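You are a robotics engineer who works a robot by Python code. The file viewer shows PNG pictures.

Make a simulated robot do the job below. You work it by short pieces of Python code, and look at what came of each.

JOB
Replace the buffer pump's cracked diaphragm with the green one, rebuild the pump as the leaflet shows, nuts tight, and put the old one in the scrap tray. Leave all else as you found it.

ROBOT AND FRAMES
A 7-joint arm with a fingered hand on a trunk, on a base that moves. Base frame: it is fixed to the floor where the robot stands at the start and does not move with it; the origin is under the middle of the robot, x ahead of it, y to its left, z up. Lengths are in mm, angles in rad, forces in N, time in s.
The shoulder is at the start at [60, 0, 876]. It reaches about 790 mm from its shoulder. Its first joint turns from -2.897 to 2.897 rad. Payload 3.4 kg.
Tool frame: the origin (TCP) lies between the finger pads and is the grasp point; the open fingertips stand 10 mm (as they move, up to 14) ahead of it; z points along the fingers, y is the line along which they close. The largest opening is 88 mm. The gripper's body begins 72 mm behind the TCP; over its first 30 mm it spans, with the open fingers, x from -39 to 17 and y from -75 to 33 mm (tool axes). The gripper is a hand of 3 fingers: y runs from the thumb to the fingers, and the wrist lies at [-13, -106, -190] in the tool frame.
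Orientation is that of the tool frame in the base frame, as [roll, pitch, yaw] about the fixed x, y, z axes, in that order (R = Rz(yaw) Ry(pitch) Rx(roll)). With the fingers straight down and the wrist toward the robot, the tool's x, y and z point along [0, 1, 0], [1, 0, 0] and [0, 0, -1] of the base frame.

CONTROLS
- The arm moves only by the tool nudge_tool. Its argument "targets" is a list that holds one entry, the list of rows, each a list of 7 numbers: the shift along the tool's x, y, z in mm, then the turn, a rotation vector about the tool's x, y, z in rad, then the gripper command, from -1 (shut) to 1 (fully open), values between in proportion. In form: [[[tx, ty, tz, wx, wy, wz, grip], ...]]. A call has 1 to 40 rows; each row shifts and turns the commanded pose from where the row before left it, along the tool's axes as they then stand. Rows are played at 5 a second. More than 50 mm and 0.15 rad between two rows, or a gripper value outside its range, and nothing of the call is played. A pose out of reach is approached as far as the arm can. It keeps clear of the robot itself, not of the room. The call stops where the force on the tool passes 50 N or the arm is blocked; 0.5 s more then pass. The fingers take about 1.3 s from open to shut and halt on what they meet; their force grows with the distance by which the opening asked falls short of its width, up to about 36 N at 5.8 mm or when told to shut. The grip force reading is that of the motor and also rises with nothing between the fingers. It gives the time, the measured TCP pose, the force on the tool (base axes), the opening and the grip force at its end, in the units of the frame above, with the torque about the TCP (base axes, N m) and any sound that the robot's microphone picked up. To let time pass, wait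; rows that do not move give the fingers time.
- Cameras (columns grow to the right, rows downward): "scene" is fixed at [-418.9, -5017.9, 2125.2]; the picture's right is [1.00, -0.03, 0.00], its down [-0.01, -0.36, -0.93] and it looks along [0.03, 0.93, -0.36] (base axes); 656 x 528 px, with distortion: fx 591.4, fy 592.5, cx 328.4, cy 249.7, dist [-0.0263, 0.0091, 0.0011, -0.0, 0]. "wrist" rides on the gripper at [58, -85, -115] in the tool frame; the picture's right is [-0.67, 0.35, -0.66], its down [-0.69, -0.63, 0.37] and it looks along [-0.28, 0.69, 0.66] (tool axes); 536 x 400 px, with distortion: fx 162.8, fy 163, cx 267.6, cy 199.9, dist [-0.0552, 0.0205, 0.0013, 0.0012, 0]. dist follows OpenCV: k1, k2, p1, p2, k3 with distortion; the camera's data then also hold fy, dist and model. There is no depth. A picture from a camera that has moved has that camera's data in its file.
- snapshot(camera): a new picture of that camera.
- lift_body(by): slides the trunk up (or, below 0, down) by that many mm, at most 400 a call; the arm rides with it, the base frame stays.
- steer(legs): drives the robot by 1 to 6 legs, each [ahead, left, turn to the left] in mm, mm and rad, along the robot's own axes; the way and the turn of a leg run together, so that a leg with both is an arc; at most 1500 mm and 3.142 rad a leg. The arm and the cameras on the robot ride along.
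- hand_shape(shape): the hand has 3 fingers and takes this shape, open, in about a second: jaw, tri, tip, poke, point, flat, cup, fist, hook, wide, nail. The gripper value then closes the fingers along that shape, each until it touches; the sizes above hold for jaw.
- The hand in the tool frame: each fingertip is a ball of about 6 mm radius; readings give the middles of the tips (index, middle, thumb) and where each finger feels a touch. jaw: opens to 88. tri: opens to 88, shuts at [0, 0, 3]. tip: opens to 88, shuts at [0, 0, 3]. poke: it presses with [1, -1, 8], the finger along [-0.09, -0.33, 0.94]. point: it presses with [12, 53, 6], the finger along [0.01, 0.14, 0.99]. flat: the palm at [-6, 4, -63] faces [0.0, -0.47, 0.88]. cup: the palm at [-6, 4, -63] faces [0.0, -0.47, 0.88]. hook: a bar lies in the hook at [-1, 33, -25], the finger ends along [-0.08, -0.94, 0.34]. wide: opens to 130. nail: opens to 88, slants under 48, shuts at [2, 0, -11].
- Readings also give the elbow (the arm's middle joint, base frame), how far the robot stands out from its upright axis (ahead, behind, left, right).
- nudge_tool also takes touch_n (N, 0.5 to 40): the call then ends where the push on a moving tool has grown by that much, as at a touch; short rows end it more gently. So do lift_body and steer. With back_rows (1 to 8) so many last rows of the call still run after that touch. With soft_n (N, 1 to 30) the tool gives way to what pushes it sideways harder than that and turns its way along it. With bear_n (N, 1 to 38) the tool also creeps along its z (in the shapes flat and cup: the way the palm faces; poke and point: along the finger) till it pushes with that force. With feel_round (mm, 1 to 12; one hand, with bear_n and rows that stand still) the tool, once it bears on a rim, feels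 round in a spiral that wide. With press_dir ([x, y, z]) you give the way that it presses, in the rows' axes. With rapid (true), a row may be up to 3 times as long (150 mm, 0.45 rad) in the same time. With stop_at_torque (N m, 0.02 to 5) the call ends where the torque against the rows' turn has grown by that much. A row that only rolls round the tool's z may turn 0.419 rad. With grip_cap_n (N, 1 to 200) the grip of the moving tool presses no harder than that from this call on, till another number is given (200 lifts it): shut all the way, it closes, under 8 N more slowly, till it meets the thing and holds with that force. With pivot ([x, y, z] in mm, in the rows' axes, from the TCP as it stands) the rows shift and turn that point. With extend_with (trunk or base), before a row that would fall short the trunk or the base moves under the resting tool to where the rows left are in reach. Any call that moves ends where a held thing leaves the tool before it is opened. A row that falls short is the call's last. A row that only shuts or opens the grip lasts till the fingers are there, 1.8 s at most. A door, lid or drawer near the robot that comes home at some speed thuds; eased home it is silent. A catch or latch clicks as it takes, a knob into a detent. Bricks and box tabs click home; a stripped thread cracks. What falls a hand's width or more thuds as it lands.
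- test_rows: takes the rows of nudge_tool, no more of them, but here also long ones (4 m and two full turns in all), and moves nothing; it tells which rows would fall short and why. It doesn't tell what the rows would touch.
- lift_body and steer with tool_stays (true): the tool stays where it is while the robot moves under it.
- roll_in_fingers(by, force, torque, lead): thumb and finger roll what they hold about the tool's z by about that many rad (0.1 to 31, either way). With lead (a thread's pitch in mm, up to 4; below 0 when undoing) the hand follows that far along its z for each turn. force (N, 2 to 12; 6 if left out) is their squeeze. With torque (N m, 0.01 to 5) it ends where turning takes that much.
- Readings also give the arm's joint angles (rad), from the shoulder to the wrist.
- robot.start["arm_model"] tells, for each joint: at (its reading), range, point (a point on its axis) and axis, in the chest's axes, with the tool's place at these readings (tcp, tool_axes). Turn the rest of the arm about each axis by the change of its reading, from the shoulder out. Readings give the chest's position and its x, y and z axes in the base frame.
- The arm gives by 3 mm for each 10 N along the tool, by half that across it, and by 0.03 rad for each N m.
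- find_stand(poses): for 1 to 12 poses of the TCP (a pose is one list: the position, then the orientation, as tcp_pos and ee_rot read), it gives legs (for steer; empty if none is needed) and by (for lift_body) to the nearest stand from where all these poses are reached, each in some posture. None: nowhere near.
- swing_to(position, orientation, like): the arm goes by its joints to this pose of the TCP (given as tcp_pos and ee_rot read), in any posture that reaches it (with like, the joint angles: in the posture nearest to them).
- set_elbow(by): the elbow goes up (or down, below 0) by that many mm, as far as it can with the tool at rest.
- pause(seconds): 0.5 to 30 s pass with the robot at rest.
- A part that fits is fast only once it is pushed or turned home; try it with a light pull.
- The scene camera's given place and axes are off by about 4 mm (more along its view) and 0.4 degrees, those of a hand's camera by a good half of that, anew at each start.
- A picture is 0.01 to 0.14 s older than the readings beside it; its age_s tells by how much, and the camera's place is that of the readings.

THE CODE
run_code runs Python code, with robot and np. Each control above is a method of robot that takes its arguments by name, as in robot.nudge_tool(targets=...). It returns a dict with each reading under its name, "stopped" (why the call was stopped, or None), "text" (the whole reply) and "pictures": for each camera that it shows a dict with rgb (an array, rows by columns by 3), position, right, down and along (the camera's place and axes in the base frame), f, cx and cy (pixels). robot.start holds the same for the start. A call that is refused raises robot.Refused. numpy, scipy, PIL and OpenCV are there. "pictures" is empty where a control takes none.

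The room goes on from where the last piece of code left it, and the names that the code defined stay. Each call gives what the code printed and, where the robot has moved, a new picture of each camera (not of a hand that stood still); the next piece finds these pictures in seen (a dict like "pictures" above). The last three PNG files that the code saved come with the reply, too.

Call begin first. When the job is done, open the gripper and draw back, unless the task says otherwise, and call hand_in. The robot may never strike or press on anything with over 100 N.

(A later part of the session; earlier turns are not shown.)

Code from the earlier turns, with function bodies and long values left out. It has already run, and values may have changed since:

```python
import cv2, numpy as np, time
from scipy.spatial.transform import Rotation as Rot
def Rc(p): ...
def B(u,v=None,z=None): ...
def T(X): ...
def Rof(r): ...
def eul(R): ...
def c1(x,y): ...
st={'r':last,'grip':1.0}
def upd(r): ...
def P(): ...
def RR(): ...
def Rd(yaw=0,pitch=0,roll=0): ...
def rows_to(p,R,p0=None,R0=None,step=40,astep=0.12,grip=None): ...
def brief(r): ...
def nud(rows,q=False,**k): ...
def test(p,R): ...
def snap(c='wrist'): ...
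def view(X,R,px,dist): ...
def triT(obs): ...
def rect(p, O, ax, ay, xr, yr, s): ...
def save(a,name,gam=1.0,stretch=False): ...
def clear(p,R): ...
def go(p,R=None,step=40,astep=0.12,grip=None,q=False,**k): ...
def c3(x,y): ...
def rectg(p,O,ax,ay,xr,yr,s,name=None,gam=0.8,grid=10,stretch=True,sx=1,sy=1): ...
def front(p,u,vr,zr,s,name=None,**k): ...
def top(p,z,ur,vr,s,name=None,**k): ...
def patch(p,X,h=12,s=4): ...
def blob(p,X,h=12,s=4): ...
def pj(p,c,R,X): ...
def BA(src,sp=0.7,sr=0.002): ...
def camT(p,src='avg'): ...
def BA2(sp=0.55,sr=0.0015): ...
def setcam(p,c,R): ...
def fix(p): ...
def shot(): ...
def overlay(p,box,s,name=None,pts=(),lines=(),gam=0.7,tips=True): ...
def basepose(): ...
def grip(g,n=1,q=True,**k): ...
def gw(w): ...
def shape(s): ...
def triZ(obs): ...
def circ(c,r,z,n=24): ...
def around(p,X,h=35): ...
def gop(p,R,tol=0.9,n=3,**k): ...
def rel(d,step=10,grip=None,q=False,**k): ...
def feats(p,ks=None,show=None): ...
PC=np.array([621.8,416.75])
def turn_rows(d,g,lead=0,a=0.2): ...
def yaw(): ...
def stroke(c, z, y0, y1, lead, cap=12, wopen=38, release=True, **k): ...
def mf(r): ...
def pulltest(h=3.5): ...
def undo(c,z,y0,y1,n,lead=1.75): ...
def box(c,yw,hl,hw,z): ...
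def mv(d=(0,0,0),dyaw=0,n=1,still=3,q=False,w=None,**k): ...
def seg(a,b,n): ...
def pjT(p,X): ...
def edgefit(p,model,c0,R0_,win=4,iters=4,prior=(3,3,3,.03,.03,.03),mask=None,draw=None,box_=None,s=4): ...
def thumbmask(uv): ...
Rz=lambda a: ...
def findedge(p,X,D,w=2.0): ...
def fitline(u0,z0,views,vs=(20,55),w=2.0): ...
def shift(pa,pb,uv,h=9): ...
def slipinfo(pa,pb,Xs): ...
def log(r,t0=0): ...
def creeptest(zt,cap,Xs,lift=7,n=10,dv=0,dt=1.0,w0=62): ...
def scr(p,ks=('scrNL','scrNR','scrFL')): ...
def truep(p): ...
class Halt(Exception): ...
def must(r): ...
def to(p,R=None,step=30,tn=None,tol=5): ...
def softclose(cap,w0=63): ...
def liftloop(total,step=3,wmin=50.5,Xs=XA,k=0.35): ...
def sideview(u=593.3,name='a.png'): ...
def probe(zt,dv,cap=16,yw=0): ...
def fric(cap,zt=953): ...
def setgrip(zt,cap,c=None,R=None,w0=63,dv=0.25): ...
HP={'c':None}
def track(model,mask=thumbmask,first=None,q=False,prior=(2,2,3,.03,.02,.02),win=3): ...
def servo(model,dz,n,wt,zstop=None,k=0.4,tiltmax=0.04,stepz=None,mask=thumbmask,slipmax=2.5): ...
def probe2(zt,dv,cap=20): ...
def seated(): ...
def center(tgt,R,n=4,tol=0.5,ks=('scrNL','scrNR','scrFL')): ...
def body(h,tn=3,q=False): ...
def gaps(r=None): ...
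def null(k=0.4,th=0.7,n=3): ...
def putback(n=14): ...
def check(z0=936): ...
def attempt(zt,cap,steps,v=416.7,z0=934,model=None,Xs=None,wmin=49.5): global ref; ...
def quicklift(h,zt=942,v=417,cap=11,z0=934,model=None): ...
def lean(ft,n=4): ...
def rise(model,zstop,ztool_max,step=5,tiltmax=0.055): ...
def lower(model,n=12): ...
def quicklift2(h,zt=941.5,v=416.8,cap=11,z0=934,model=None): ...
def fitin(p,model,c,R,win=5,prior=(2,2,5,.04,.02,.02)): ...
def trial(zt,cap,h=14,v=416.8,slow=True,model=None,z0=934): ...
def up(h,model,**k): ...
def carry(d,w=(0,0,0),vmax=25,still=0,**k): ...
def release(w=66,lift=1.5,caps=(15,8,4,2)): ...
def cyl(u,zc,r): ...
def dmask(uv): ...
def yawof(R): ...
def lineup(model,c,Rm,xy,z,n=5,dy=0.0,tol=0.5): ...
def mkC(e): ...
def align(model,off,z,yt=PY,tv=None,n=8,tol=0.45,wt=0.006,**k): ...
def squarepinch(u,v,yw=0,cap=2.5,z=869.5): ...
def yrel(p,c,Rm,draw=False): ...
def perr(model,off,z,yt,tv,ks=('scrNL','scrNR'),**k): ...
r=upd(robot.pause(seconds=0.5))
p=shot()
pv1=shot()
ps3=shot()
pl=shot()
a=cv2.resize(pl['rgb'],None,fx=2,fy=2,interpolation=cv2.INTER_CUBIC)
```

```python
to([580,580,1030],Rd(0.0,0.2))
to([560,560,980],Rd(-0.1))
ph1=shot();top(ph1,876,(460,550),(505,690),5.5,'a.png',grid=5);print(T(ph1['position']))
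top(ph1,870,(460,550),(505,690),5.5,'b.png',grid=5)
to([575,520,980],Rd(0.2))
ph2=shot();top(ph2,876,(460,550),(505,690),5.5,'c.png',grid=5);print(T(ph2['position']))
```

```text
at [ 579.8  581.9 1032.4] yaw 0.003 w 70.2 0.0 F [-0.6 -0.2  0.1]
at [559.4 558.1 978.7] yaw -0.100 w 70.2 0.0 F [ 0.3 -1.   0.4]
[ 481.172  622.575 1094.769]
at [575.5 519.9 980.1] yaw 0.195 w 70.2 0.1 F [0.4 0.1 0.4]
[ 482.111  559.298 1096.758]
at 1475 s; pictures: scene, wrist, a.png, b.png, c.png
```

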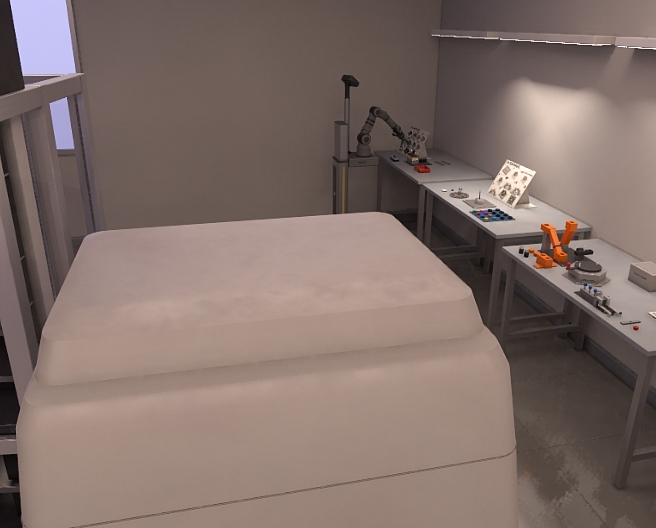

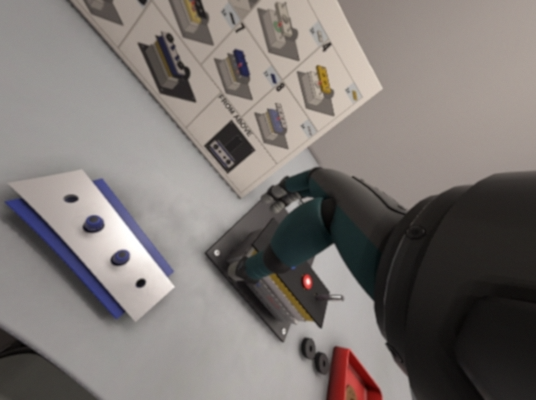

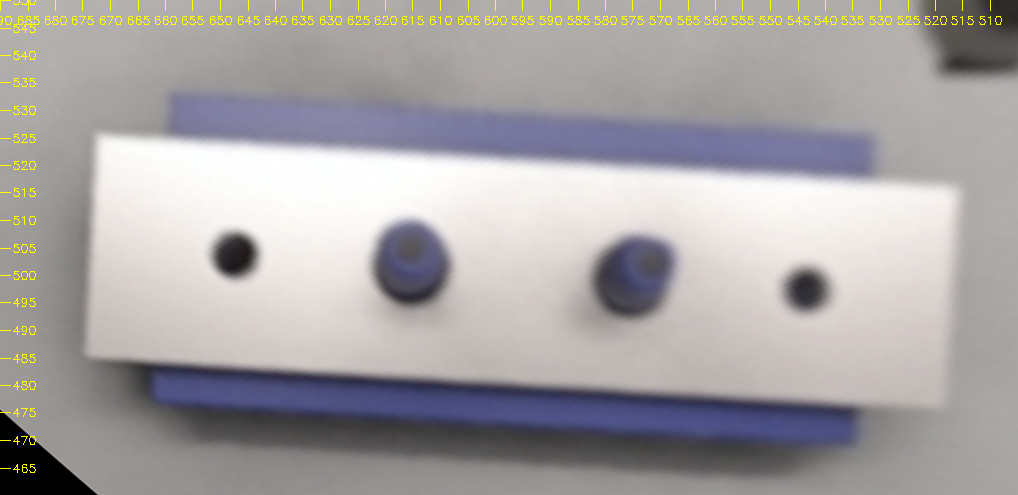

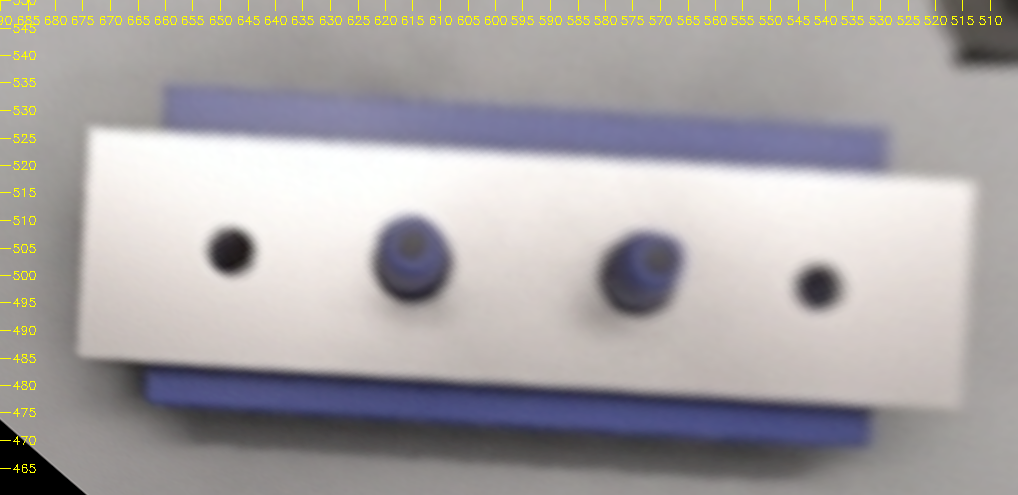

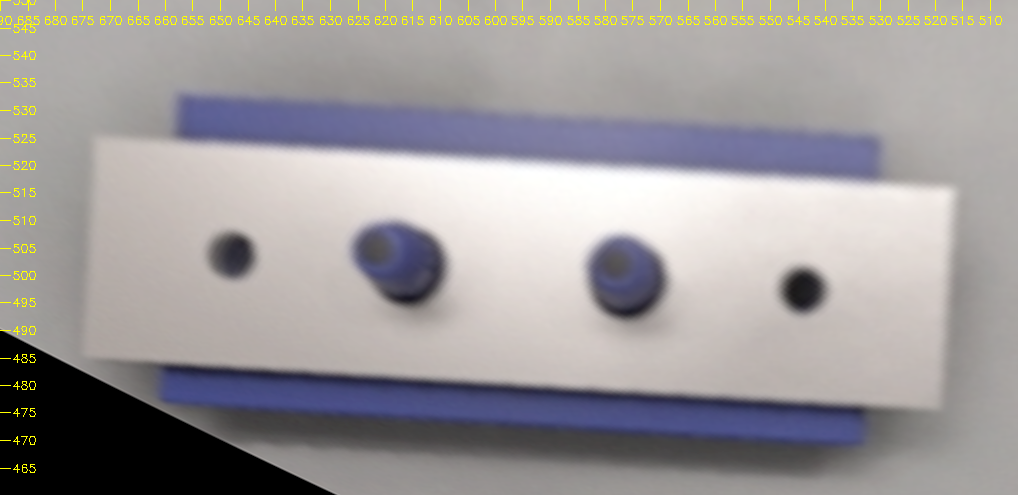

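```python
def shiftm(m,d): return [(x+np.array(d,float),t) for x,t in m]
MT=seg([-20.2,75,26],[-20.2,-75,26],30)+seg([20.2,75,26],[20.2,-75,26],30)+seg([-18,78.3,26],[18,78.3,26],9)+seg([-18,-78.3,26],[18,-78.3,26],9)
MH=seg([-29,63,20],[-29,-63,20],24)+seg([-29,63,0],[-29,-63,0],24)+seg([-29,65.8,2],[-29,65.8,18],5)+seg([-29,-65.8,2],[-29,-65.8,18],5)
MB=shiftm(MT,[-0.5,-0.45,0])+shiftm(MH,[0.5,0.45,0])
must(grip(gw(68),3))
to([501,595.7,975],Rd(-0.058))
up(-75,None)
c,Rm=lineup(MB,[501.3,595.7,850],Rz(-0.058),(0,-1),898)
print(c,Rot.from_matrix(Rm).as_rotvec())
up(-28,None,touch_n=4)
up(860.8-P()[2],None,touch_n=2.5)
c,Rm=track(MB,first=(c,Rm));phb=HP['p']
save(HP['a'],'a.png');print(st['r']['trunk travel left (down, up)'])
```

```text
at [500.2 593.2 977. ] yaw -0.054 w 70.2 0.1 F [-1.  -0.7  0.4]
P [501.2 594.7 903.7] F [ 0.4 -0.2 -0.3] M [-0.02  0.    0.01] w 70.2 0.1 gap [nan nan nan] dz [nan nan nan]  {}
   plate [-120.4  180.3  851. ] [-0.001 -0.015 -0.06 ] | in tool [ 1.7  0.9 52.3] [-0.001 -0.017 -0.007] rms 0.16
lined [-0.4 -1.  47.6] [-0.    -0.015  0.002] [502.6 595.3 898.2]
[501.813 595.83  851.314] [-0.001 -0.013 -0.059]
P [502.1 596.2 871.3] F [-1.2  1.1  0.4] M [-0.01  0.01  0.  ] w 70.2 0.1 gap [nan nan nan] dz [nan nan nan]  {}
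P [501.6 597.1 860.4] F [0.6 0.3 0.5] M [-0.03 -0.01  0.01] w 69.5 0.0 gap [nan  0. nan] dz [nan 6.7 nan]  {}
   plate [-120.1  179.5  849.9] [-0.008 -0.014 -0.066] | in tool [-0.1  0.  10. ] [-0.007 -0.014 -0.004] rms 0.13
[-475.0, 115.0]
at 1484 s; pictures: scene, wrist, a.png
```

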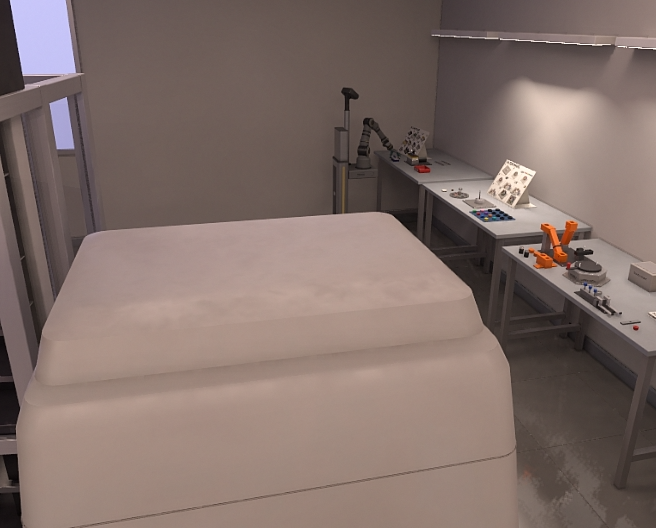

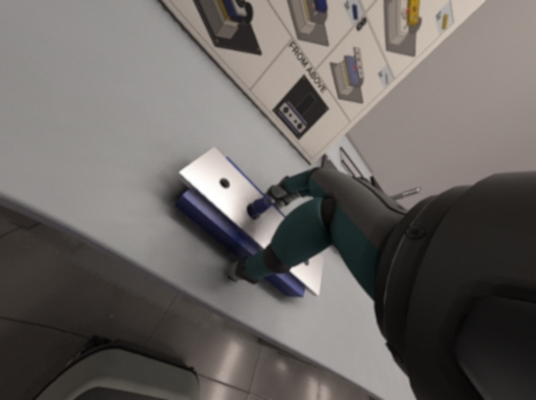

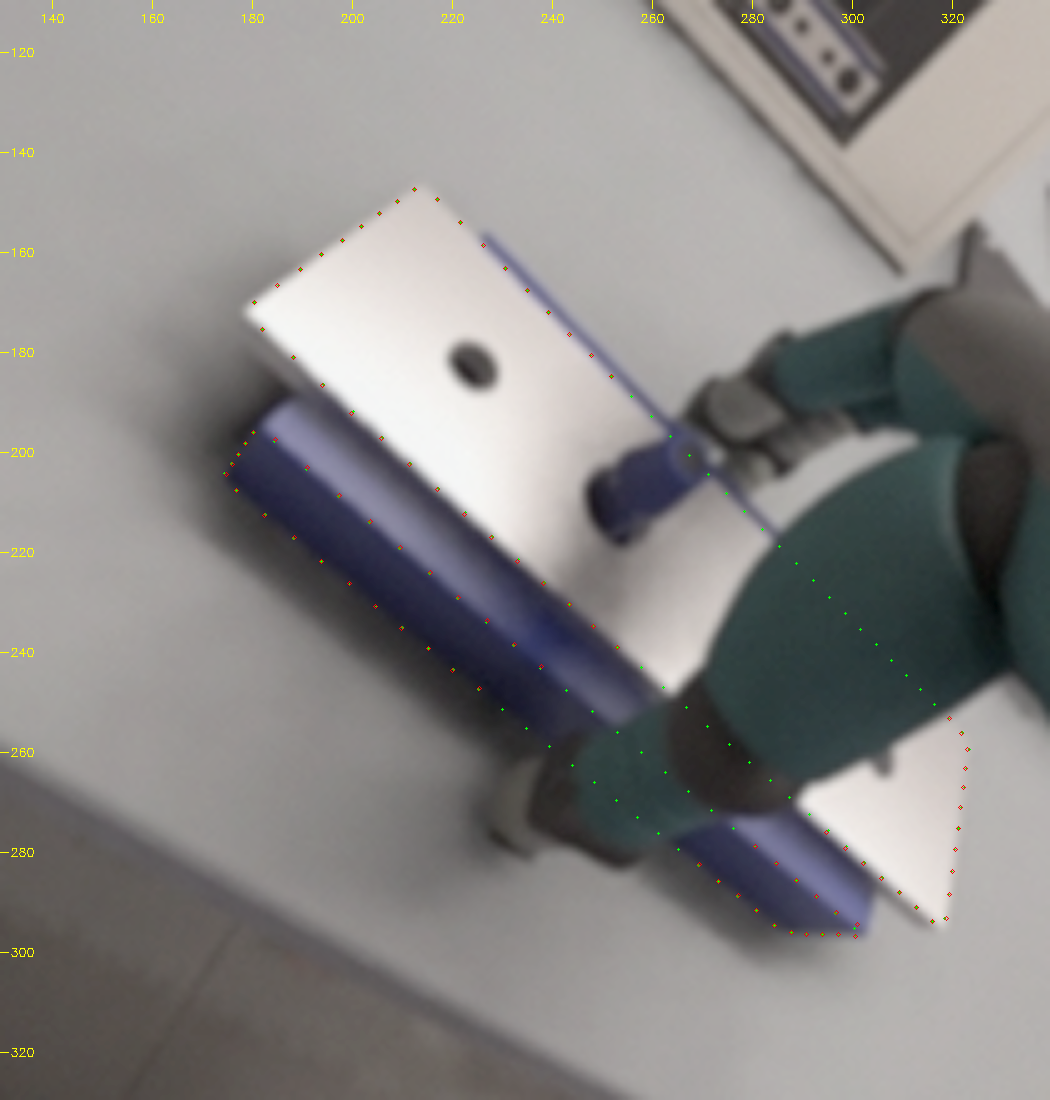

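```python
softclose(30)
c,Rm=track(MB,first=(c,Rm))
up(12,MB)
r=upd(robot.pause(seconds=1.0));print(mf(r),r['grip_width'],gaps());c,Rm=track(MB)
save(HP['a'],'a.png')
```

```text
t 1493.7 F [-0.1 -0.1  0. ] w 41.6 30.1 [[7.8, 30.2, 3.0], [-7.6, 28.5, 2.9], [0.1, -30.5, 3.6]] [[7.8, 27.0, 2.7], [-7.4, 28.4, 4.1], [0.4, -30.6, 2.0]]
   plate [-121.1  178.3  850.1] [-0.004 -0.012 -0.046] | in tool [-1.  -1.6 10. ] [-0.005 -0.013  0.016] rms 0.12
P [504.1 596.7 871.5] F [ 0.9 -0.2 -3.3] M [-0.02  0.   -0.01] w 36.9 29.6 gap [0.2 0.8 0.2] dz [ 1.5  5.1 -0.5]  {}
   plate [-119.7  178.   861.2] [ 0.036  0.011 -0.016] | in tool [-1.9 -2.  10. ] [0.036 0.01  0.045] rms 0.20
[-0.017  0.351 -2.87 ] 36.8 gap [0.5 1.3 1.6] dz [0.9 4.4 1. ]
   plate [-120.   179.3  861.2] [ 0.044  0.009 -0.05 ] | in tool [-0.8 -2.3 10.2] [0.044 0.009 0.012] rms 0.18
at 1496 s; pictures: scene, wrist, a.png
```

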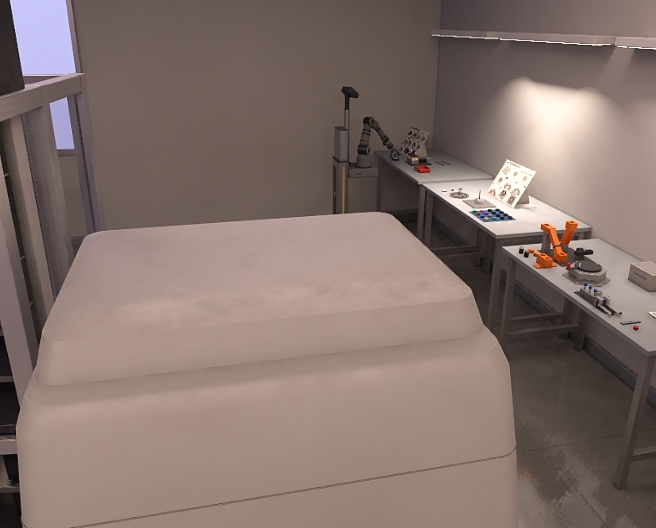

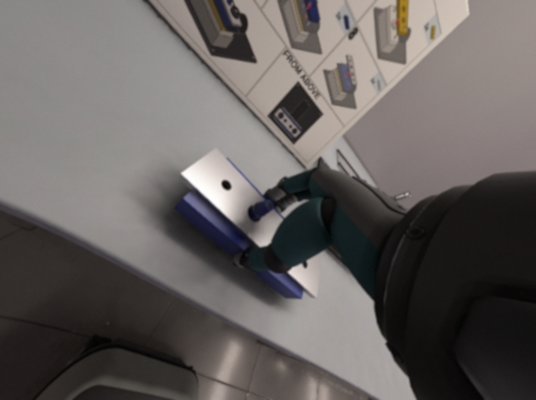

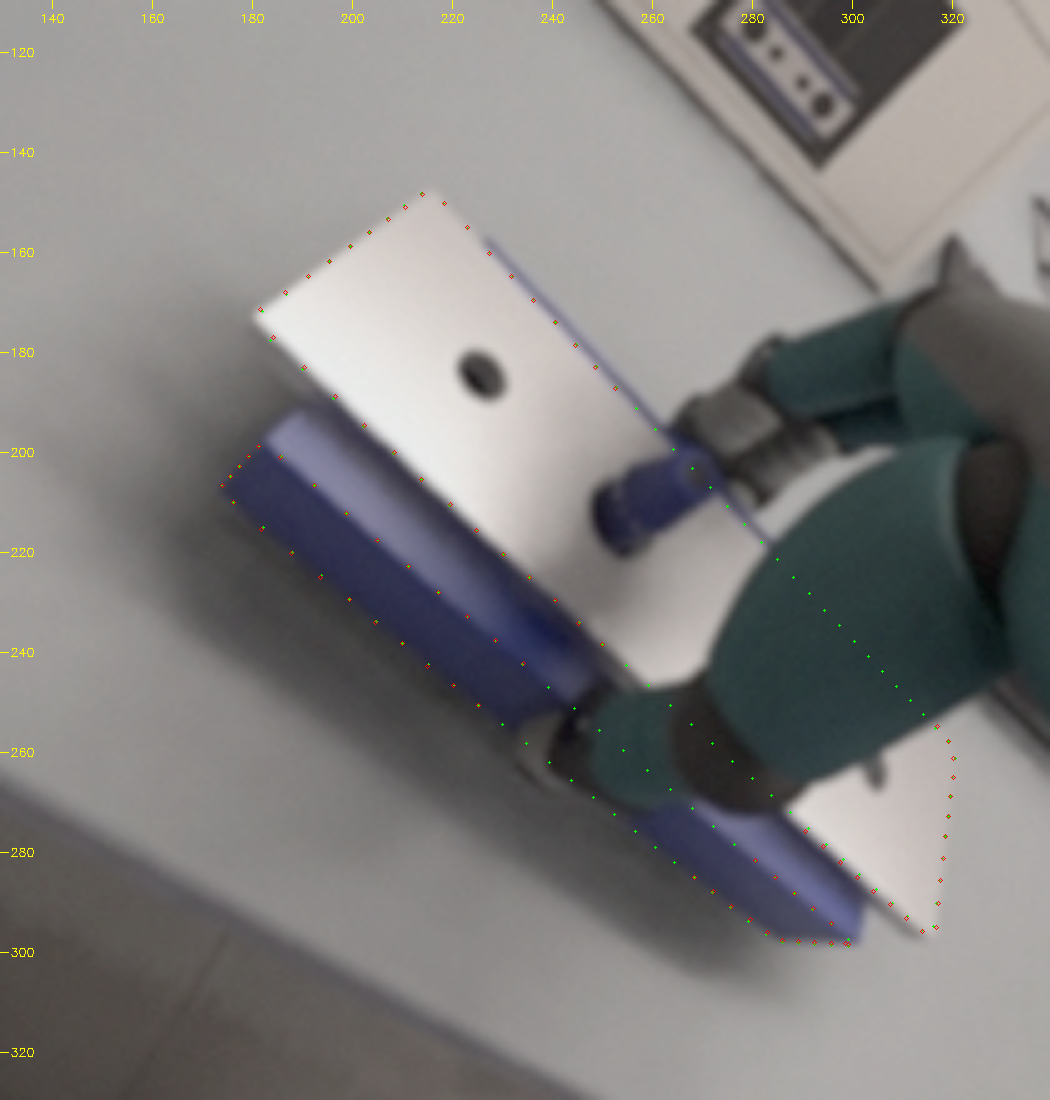

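```python
for i in range(5):
    r=upd(robot.pause(seconds=0.5));c,Rm=track(MB);print('     ',r['grip_width'],gaps())
```

```text
plate [-120.   179.3  861.2] [ 0.044  0.01  -0.05 ] | in tool [-0.8 -2.3 10.2] [0.043 0.009 0.011] rms 0.20
      36.8 gap [0.1 0.1 1.6] dz [0.6 3.6 0. ]
   plate [-119.9  179.3  861.1] [ 0.043  0.008 -0.051] | in tool [-0.8 -2.2 10.2] [0.043 0.007 0.011] rms 0.21
      36.8 gap [0.4 1.  2.4] dz [0.7 5.1 0.6]
   plate [-119.9  179.3  861.1] [ 0.042  0.009 -0.051] | in tool [-0.8 -2.3 10.2] [0.042 0.008 0.01 ] rms 0.22
      36.8 gap [0.3 1.4 1.6] dz [0.7 4.1 0. ]
   plate [-119.9  179.3  861.1] [ 0.043  0.008 -0.051] | in tool [-0.8 -2.3 10.3] [0.043 0.008 0.011] rms 0.21
      36.8 gap [0.2 0.7 2.1] dz [0.7 4.6 0.4]
   plate [-120.   178.5  861.2] [ 0.032  0.01  -0.056] | in tool [-1.6 -2.3 10.2] [0.031 0.009 0.006] rms 0.20
      36.9 gap [0.3 1.8 0.6] dz [ 0.4  3.6 -1.1]
at 1498 s; pictures: scene, wrist
```

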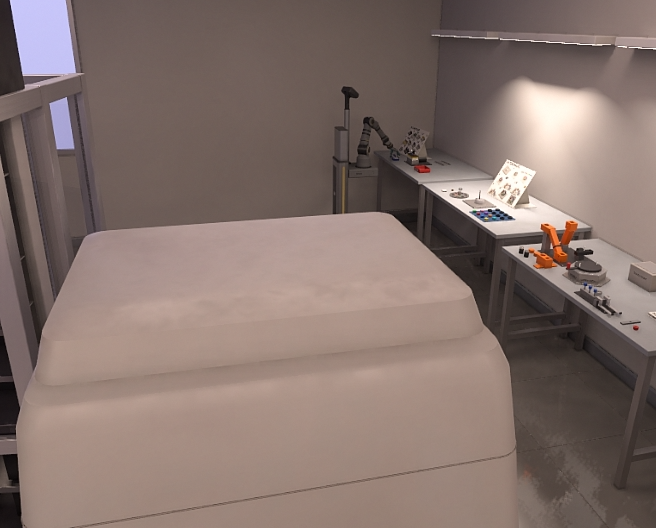

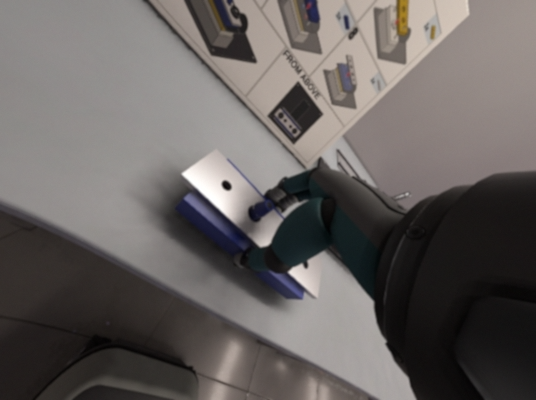

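```python
up(-13,None,touch_n=3.5)
release(w=68,lift=1)
c,Rm=track(MB,win=4)
c,Rm=lineup(MB,c,Rm,(0,-1),861.5)
print(P())
softclose(12)
c,Rm=track(MB,first=(c,Rm))
up(12,MB)
for i in range(2):
    r=upd(robot.pause(seconds=0.7));c,Rm=track(MB);print('     ',r['grip_width'],gaps(),mf(r).round(1))
save(HP['a'],'a.png')
```

```text
STOP P [503.  595.1 862. ] F [ 1.3  0.2 -0.6] M [-0.03 -0.06  0.  ] w 35.4 29.8 gap [0.6 1.2 0.1] dz [-0.6  4.5 -0.6] the force on the tool changed by as much as was asked; the commanded pose is now the measured one {}
45.3 [-0.1  0.  -0.9]
open 68.9 [ 0.1 -0.3 -0.3] [501.3 595.5 860.7] {}
   plate [-123.   177.1  849.9] [-0.006 -0.02  -0.058] | in tool [-2.3 -2.7 10.6] [-0.005 -0.021  0.003] rms 0.33
   plate [-122.9  177.1  849.8] [-0.007 -0.022 -0.059] | in tool [-2.3 -2.6 10.6] [-0.006 -0.023  0.002] rms 0.34
lined [ 0.1 -0.5 11.8] [-0.008 -0.024  0.001] [500.1 594.1 861. ]
[500.132 594.094 861.   ]
t 1511.6 F [-0.5 -0.5 -0.2] w 52.1 11.9 [[7.1, 32.6, 3.9], [-7.3, 32.7, 2.7], [-0.4, -32.4, 3.5]] [[7.2, 29.1, 2.8], [-6.8, 29.1, 2.4], [0.1, -29.2, 2.7]]
   plate [-122.4  178.1  849. ] [-0.009 -0.024 -0.055] | in tool [ 0.2 -0.3 11.7] [-0.008 -0.026  0.005] rms 0.33
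P [499.8 594.6 873.6] F [-0.1  0.5 -2. ] M [-0.02  0.    0.01] w 52.1 12.7 gap [4.  4.2 2.9] dz [-0.8 -0.3 -0.8]  {}
   plate [-122.5  178.6  860.8] [-0.005 -0.031 -0.054] | in tool [ 0.2 -0.1 12. ] [-0.005 -0.033  0.007] rms 0.33
   plate [-122.6  178.6  860.8] [-0.005 -0.031 -0.054] | in tool [ 0.2 -0.1 12. ] [-0.004 -0.033  0.007] rms 0.31
      52.1 gap [3.6 3.3 3.4] dz [-1.1  1.4 -0.8] [-0.1 -0.1 -2.6]
   plate [-122.6  178.6  860.8] [-0.006 -0.032 -0.054] | in tool [ 0.2 -0.1 12. ] [-0.005 -0.034  0.006] rms 0.34
      52.1 gap [4.2 3.7 3.3] dz [-1.2  0.3 -1.6] [-0.  -0.3 -2.8]
at 1514 s; pictures: scene, wrist, a.png
```

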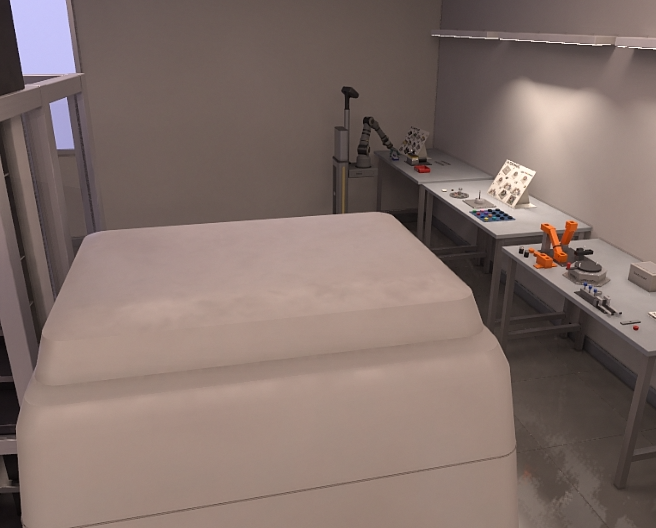

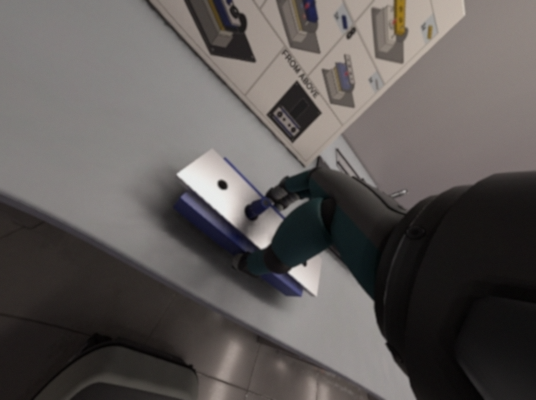

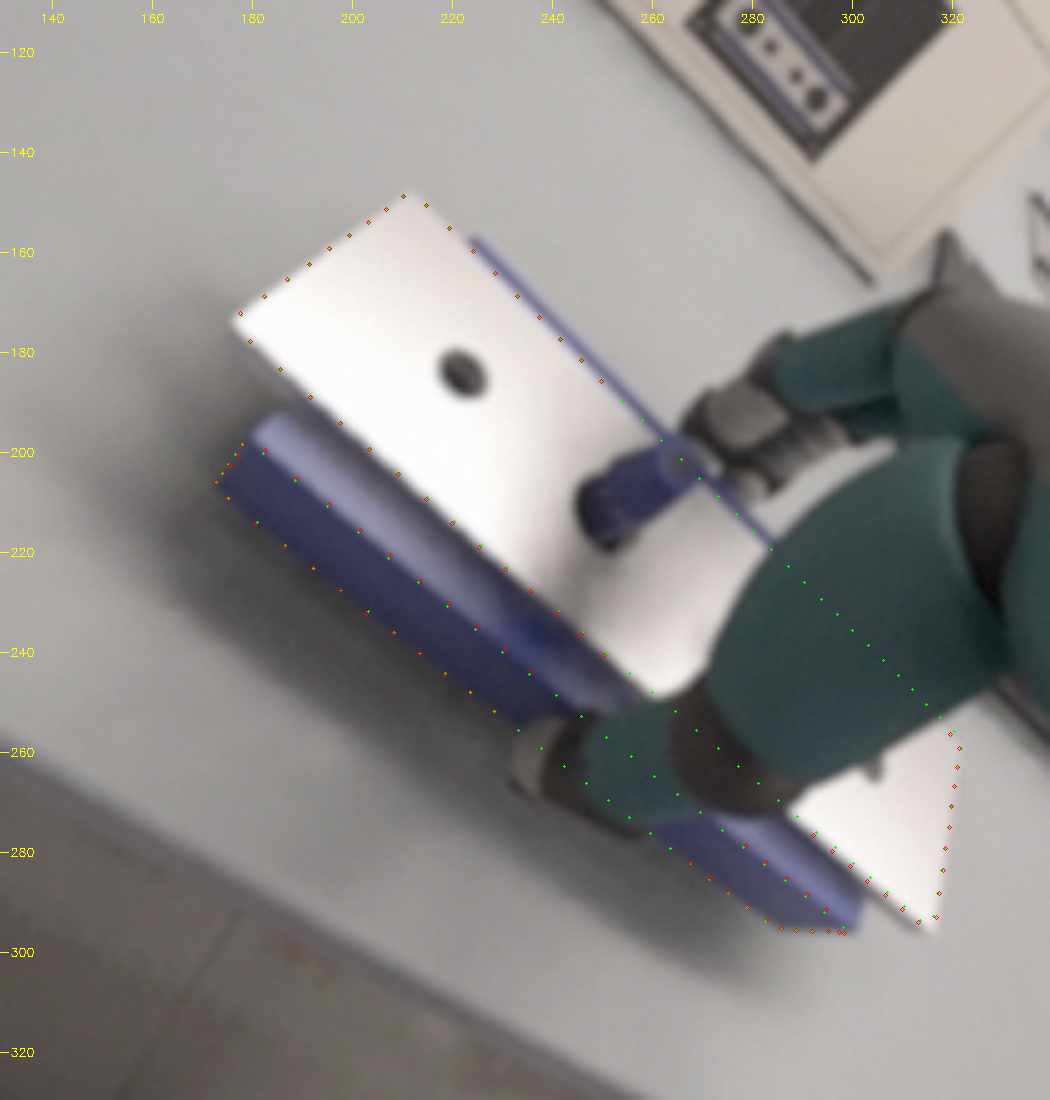

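```python
MH2=MH+seg([29,64,20],[29,25,20],10)
def hrel(p,c,Rm,pr=True):
    ct,Rt,rms,_=edgefit(p,MT,c,Rm,win=2.5,iters=6,prior=(2,2,3,.03,.03,.03),mask=thumbmask)
    ch,Rh,rms2,a=edgefit(p,MH,ct+Rt@np.array([1.5,0.9,0]),Rt,win=2,iters=6,prior=(3,3,0.01,1e-4,1e-4,.05),mask=thumbmask,draw=True,s=5)
    if pr: print('top',(ct-[*PC,0]).round(1),Rot.from_matrix(Rt).as_rotvec().round(3),'head rel. top',(Rt.T@(ch-ct)).round(2),'yaw %.3f'%(yawof(Rh)-yawof(Rt)),'rms %.2f %.2f'%(rms,rms2))
    return ct,Rt,ch,Rh,a
hrel(phb,np.array([501.7,596.2,850]),Rz(-0.062))
o=hrel(HP['p'],*HP['w']);save(o[4],'a.png')
p=HP['p'];c,Rm=HP['w']
top(p,c[2]+20,(455,545),(505,690),5.5,'b.png',grid=5)
top(phb,870,(455,545),(505,690),5.5,'c.png',grid=5)
```

```text
top [-121.7  179.2  850.6] [ 0.004 -0.004 -0.058] head rel. top [ 1.59  0.96 -0.  ] yaw -0.001 rms 0.12 0.08
top [-124.9  178.3  861.8] [ 0.007 -0.013 -0.053] head rel. top [ 2.23  0.92 -0.01] yaw 0.008 rms 0.12 0.11
at 1514 s; pictures: a.png, b.png, c.png
```

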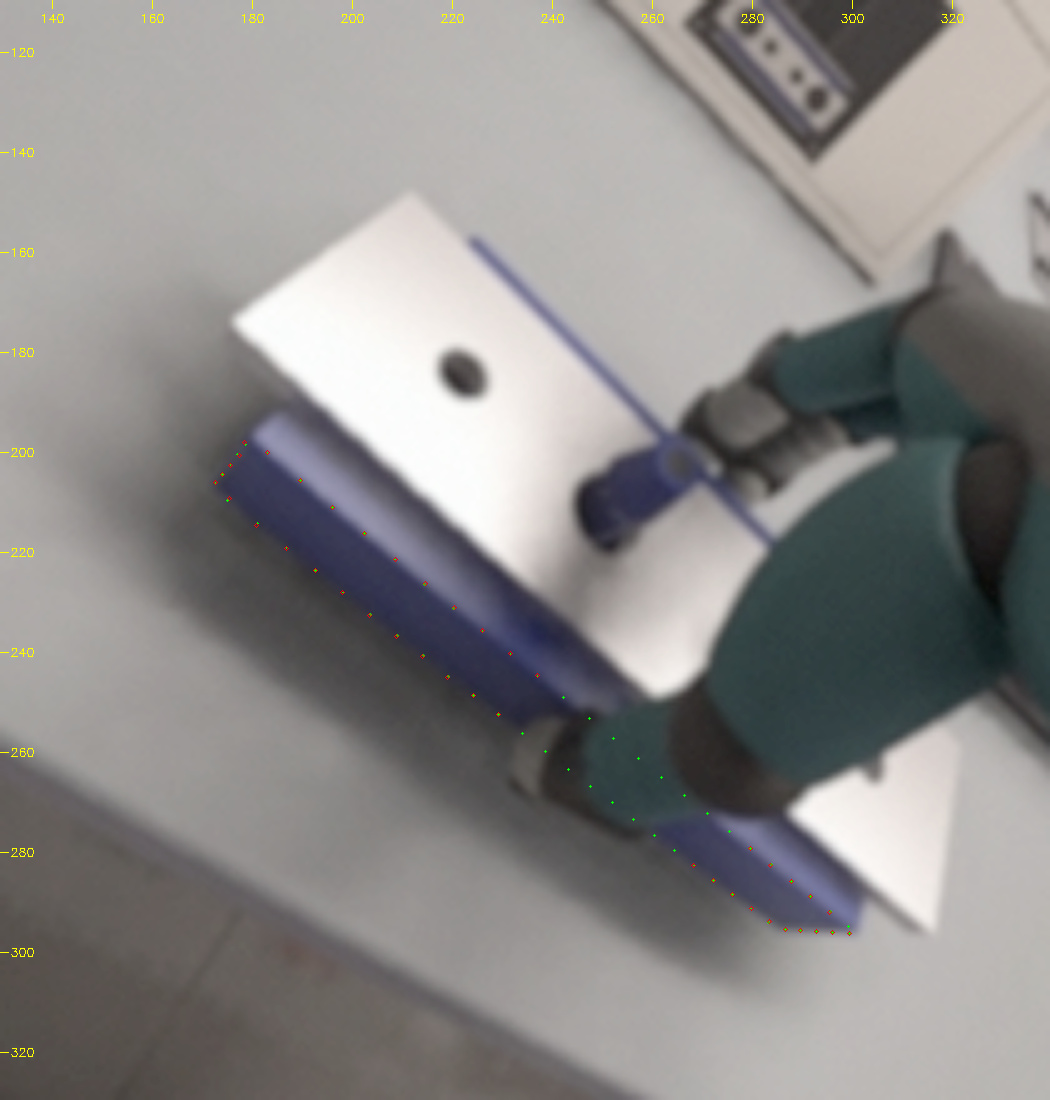

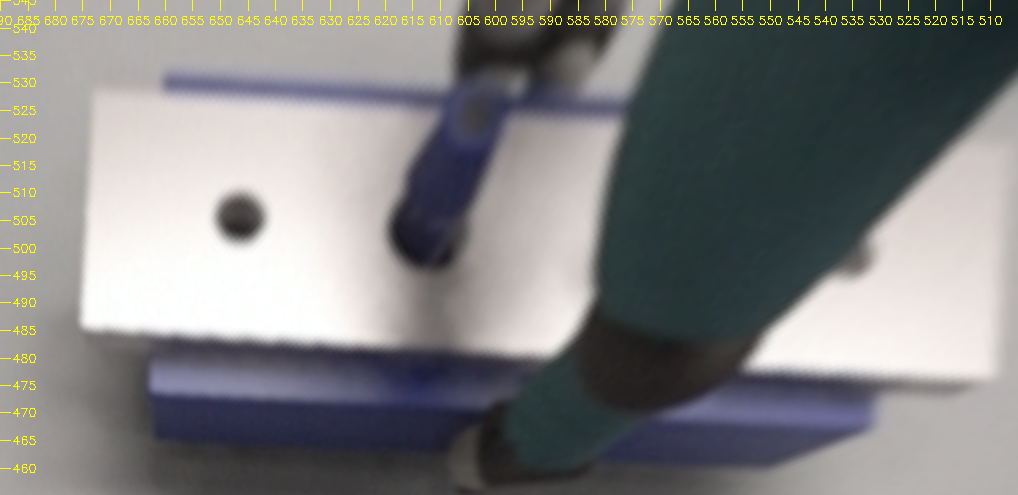

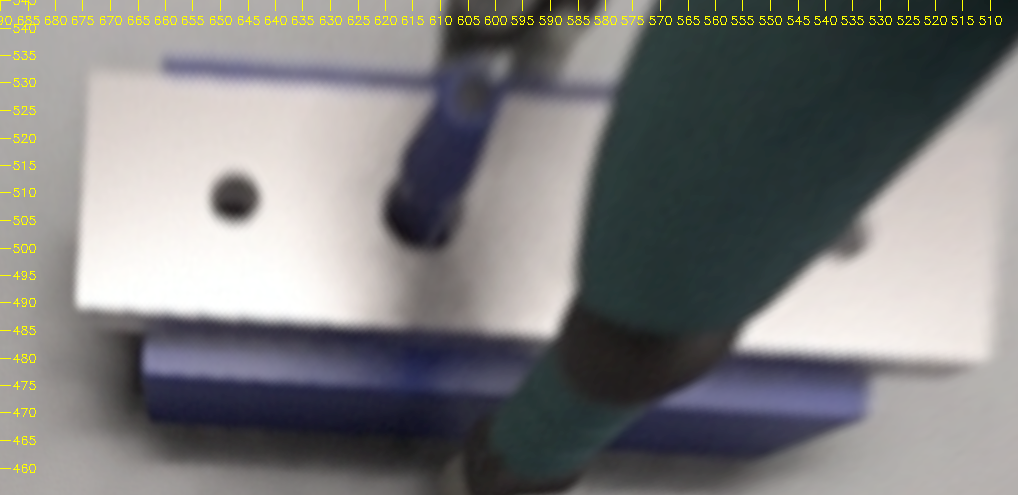

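```python
up(-14,None,touch_n=3.5)
release(w=68,lift=1,caps=(6,3))
up(30,None)
c,Rm=track(MT,first=(np.array([497,595,850.5]),Rz(-0.055)),win=4);o=hrel(HP['p'],c,Rm)
must(grip(gw(52),3))
c,Rm=lineup(MT,c,Rm,(0,-0.5),890)
up(880.3-P()[2],None,touch_n=2.5)
c,Rm=track(MT,first=(c,Rm));o=hrel(HP['p'],c,Rm)
must(grip(-1,5,grip_cap_n=3));log(st['r'])
c,Rm=track(MT,first=(c,Rm));o=hrel(HP['p'],c,Rm);save(o[4],'a.png')
```

```text
P [500.3 595.5 860.6] F [0.9 0.  1.2] M [-0.04 -0.04  0.02] w 51.9 11.8 gap [3.1 4.2 4. ] dz [-1.3  0.3  0.1]  {}
48.4 [ 0.8 -0.5  1.3]
open 68.9 [-0.2 -0.2  0.4] [500.  593.9 860.7] {}
P [500.8 593.2 889.8] F [0.1 0.7 0.6] M [-0.01  0.    0.03] w 68.8 0.1 gap [nan nan nan] dz [nan nan nan]  {}
   plate [-124.3  177.3  850.6] [ 0.007 -0.015 -0.054] | in tool [-0.5 -2.9 38.8] [ 0.007 -0.017  0.008] rms 0.11
top [-124.1  177.2  850.4] [ 0.004 -0.019 -0.055] head rel. top [ 2.01  0.82 -0.01] yaw 0.003 rms 0.10 0.24
   plate [-123.9  177.2  850.2] [ 0.003 -0.021 -0.056] | in tool [-0.6 -2.6 39.5] [ 0.003 -0.022  0.006] rms 0.11
lined [ 0.2 -0.9 40.3] [ 0.002 -0.024 -0.002] [499.5 594.  889.5]
P [498.7 593.8 881.8] F [ 0.3  0.5 -0.4] M [-0.02  0.05 -0.04] w 52.6 0.2 gap [nan nan nan] dz [nan nan nan]  {}
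   plate [-124.2  177.4  851. ] [ 0.001 -0.018 -0.056] | in tool [ 0.5 -1.1 31.1] [ 0.003 -0.019 -0.003] rms 0.10
top [-124.4  177.4  851.1] [ 0.004 -0.014 -0.055] head rel. top [ 2.14  0.78 -0.01] yaw 0.003 rms 0.10 0.13
t 1526.7 F [ 0.5 -0.   0.8] w 32.3 2.8 [[6.8, 21.6, 2.6], [-7.6, 20.6, 3.0], [0.3, -21.7, 1.9]] [[6.8, 19.4, 5.8], [-7.3, 19.0, 5.9], [-0.1, -20.3, 5.8]]
   plate [-125.1  177.5  851.1] [ 0.009 -0.003 -0.05 ] | in tool [-0.  -2.4 31.1] [ 0.011 -0.003  0.003] rms 0.14
top [-125.4  177.5  851.3] [ 0.014  0.003 -0.047] head rel. top [2.65 0.89 0.  ] yaw -0.001 rms 0.14 0.14
at 1527 s; pictures: scene, wrist, a.png
```

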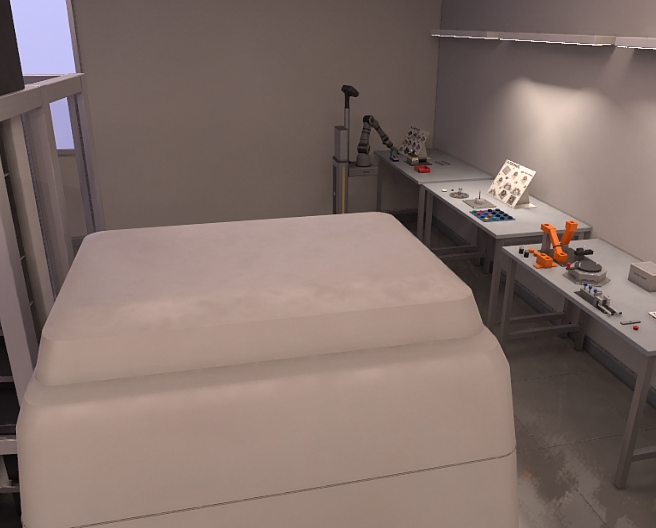

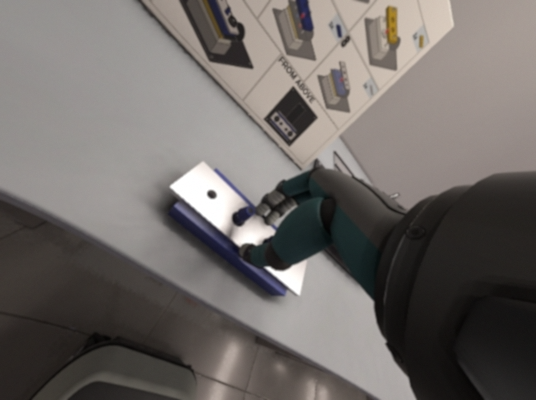

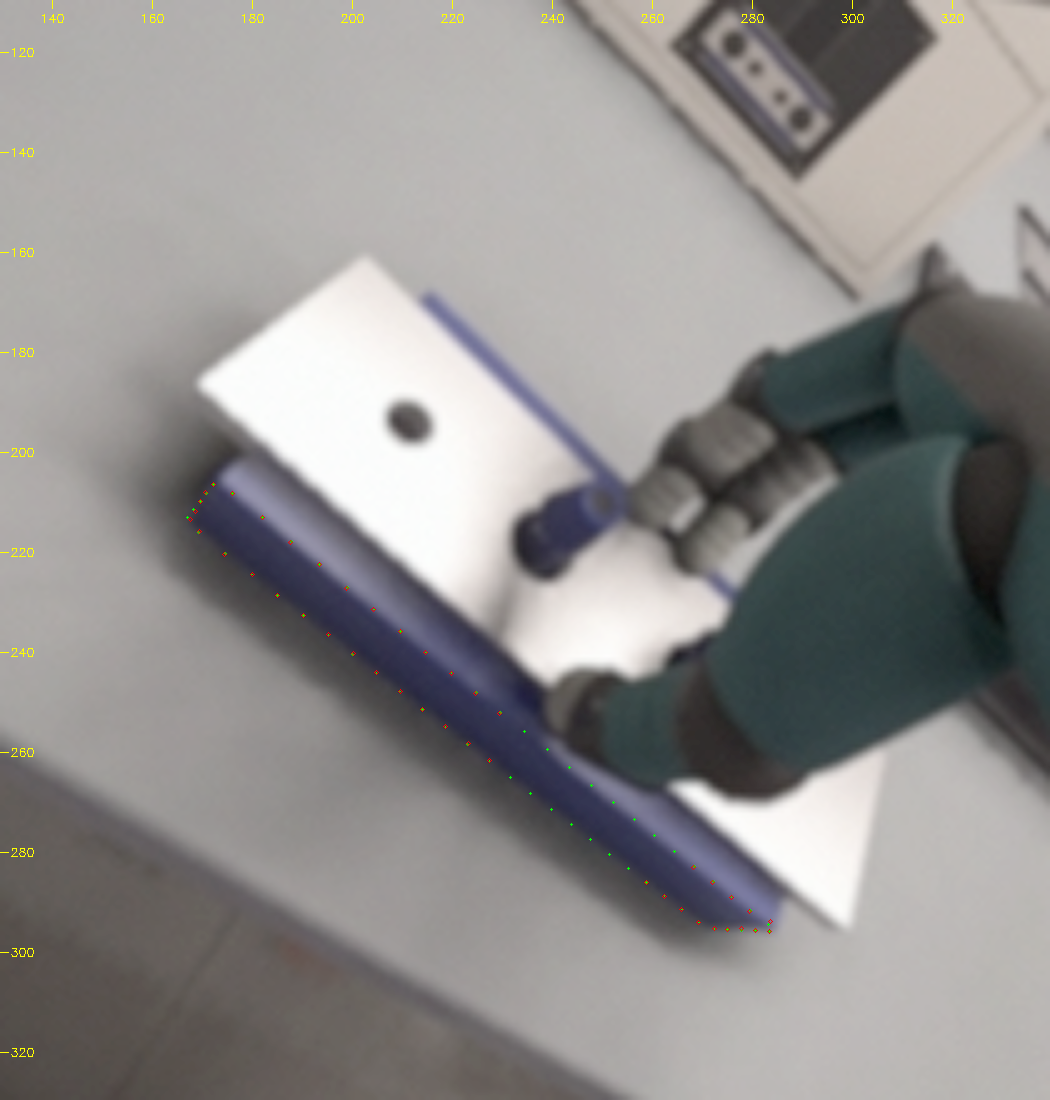

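```python
for i in range(5):
    ct,Rt,ch,Rh,a=o;e=Rt.T@(ch-ct)-[0.55,0.1,0];e[2]=0;dy=yawof(Rh)-yawof(Rt)
    if abs(e[:2]).max()<0.4 and abs(dy)<0.008: break
    mv(0.8*(Rt@e),dyaw=0.6*dy,still=2,touch_n=6)
    c,Rm=track(MT,first=(ct,Rt),q=True);o=hrel(HP['p'],c,Rm)
save(o[4],'a.png')
```

```text
P [501.2 592.9 881.6] yaw -0.054 z [-0.002 -0.004] F [-0.7  0.4  3.8] M [-0.03  0.03  0.01] w 29.3 3.1 {} 
top [-125.2  177.5  850.2] [ 0.014  0.    -0.047] head rel. top [2.58 0.85 0.  ] yaw -0.002 rms 0.12 0.08
P [500.9 593.9 882.5] yaw -0.053 z [-0.003  0.   ] F [-1.3 -1.   5.3] M [0.02 0.03 0.01] w 28.7 3.2 {} 
top [-125.3  178.2  851.1] [ 0.019  0.005 -0.045] head rel. top [2.67 0.92 0.01] yaw -0.003 rms 0.13 0.14
P [502.9 595.  882.7] yaw -0.053 z [-0.002  0.002] F [-1.8 -0.9  5.4] M [ 0.01  0.12 -0.01] w 27.2 3.2 {} 
top [-124.4  178.3  851.1] [ 0.017  0.    -0.035] head rel. top [1.59 0.23 0.01] yaw -0.013 rms 0.11 0.09
STOP P [504.8 595.4 884.2] yaw -0.061 z [ 0.006 -0.002] F [-1.7  0.7  6.2] M [ 0.04 -0.05 -0.02] w 25.1 2.8 {} stopped in row 3: the force on the tool changed by as much as was aske
top [-122.8  178.7  851.2] [ 0.016  0.016 -0.017] head rel. top [ 0.33 -0.12 -0.  ] yaw -0.028 rms 0.12 0.19
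P [505.  595.3 884.2] yaw -0.073 z [0.005 0.001] F [-0.3  0.3  3. ] M [ 0.03 -0.05  0.04] w 25.0 2.4 {} 
top [-122.8  178.5  851.6] [ 0.017  0.019 -0.023] head rel. top [ 0.16 -0.02 -0.01] yaw -0.024 rms 0.12 0.22
at 1532 s; pictures: scene, wrist, a.png
```

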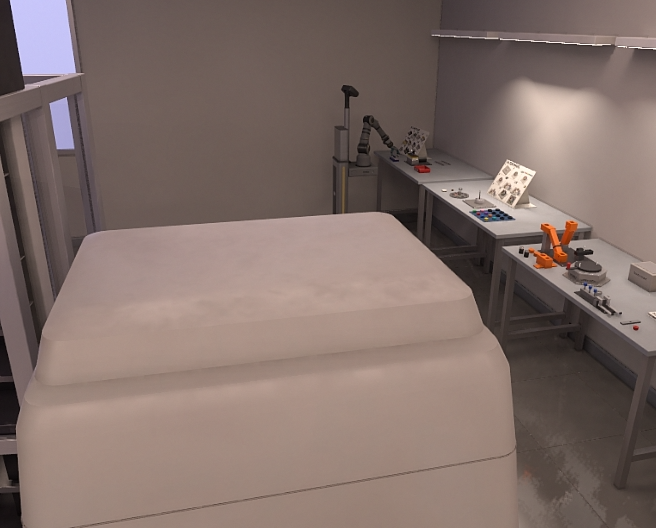

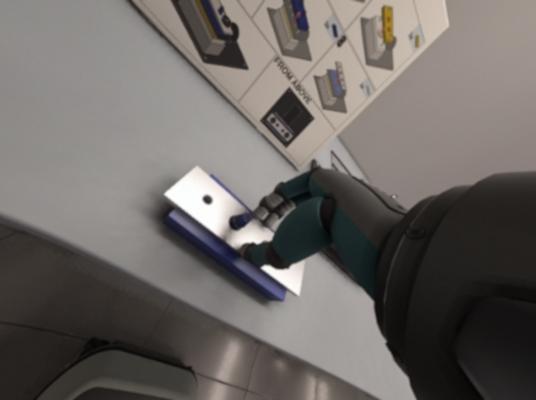

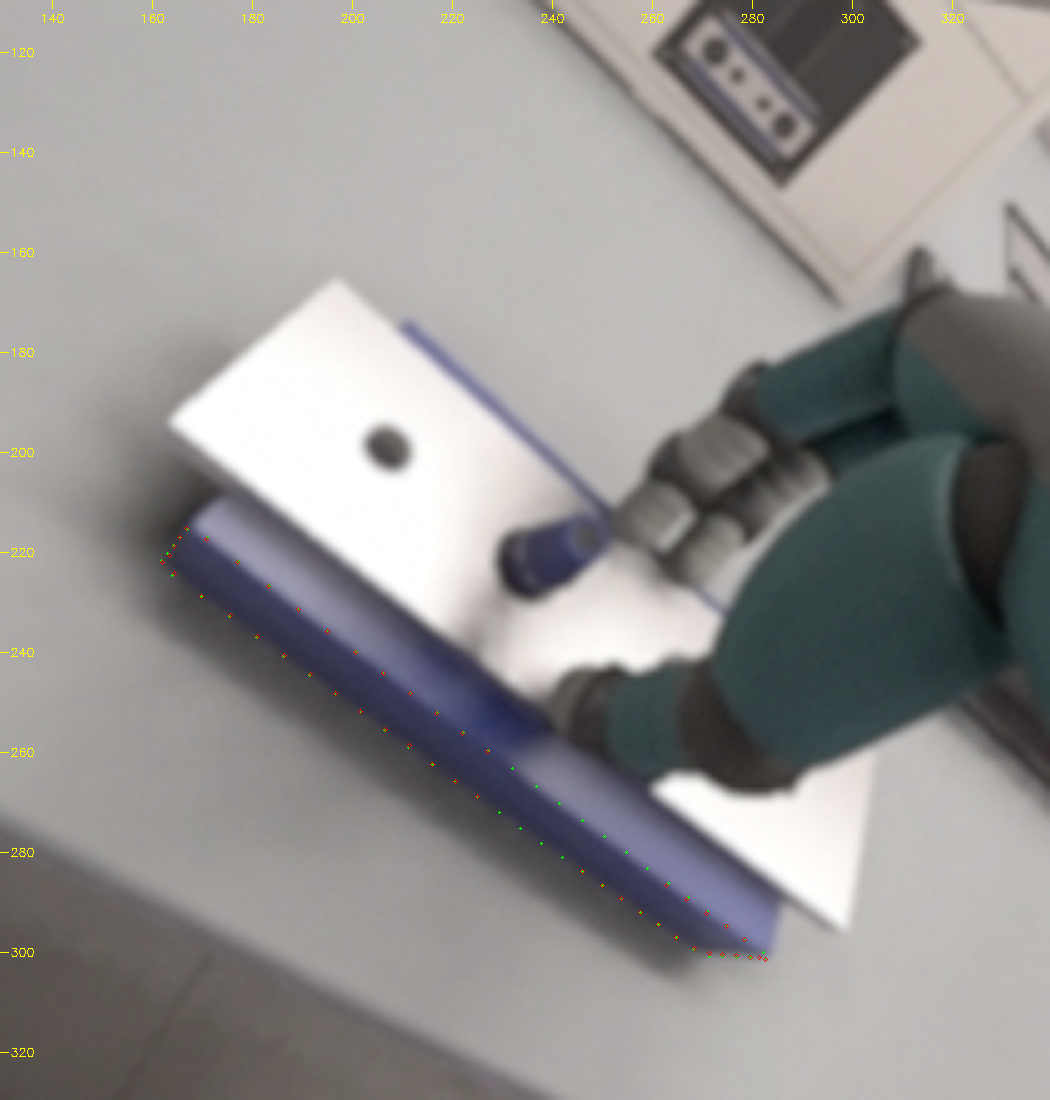

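```python
for i in range(4):
    ct,Rt,ch,Rh,a=o;e=Rt.T@(ch-ct)-[0.55,0.1,0];e[2]=0;dy=yawof(Rh)-yawof(Rt)
    if abs(e[:2]).max()<0.5 and abs(dy)<0.008: break
    mv(0.6*(Rt@e),dyaw=1.0*dy,still=1,touch_n=7)
    c,Rm=track(MT,first=(ct,Rt),q=True);o=hrel(HP['p'],c,Rm)
g=gw(st['r']['grip_width']+1)
must(nud([[0,0,-3,0,0,0,g],[0,0,-4,0,0,0,g],[0,0,-5,0,0,0,g]],q=True))
c,Rm=track(MT,first=(o[0],o[1]),q=True);o=hrel(HP['p'],c,Rm)
up(80,None)
must(grip(gw(68),3))
to([560,558,975],Rd(-0.1))
ph1=shot();top(ph1,876,(460,550),(505,690),5.5,'a.png',grid=5);print(T(ph1['position']))
top(ph1,870,(460,550),(505,690),5.5,'b.png',grid=5)
```

```text
P [504.3 595.6 884.3] yaw -0.095 z [ 0.008 -0.003] F [ 0.8 -0.5  3.8] M [-0.   -0.07  0.05] w 24.8 3.1 {} 
top [-122.8  179.1  851.2] [ 0.015  0.006 -0.028] head rel. top [ 0.26 -0.19  0.01] yaw -0.019 rms 0.12 0.11
P [504.3 595.6 884.4] yaw -0.114 z [0.007 0.   ] F [0.1 0.3 2.6] M [ 0.04 -0.05  0.07] w 24.8 2.5 {} 
top [-122.8  178.6  850.7] [ 0.013  0.009 -0.047] head rel. top [ 0.24 -0.35  0.  ] yaw -0.002 rms 0.11 0.13
top [-122.3  178.6  850.9] [ 0.012  0.009 -0.085] head rel. top [-0.23  0.24 -0.01] yaw 0.034 rms 0.06 0.11
P [503.7 595.  974.8] F [0.5 0.7 0.4] M [ 0.01  0.01 -0.04] w 25.5 0.1 gap [nan nan nan] dz [nan nan nan]  {}
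at [558.8 556.  972.2] yaw -0.097 w 69.0 0.0 F [-0.2  0.   0.4]
[ 480.386  621.149 1087.373]
at 1538 s; pictures: scene, wrist, a.png, b.png
```

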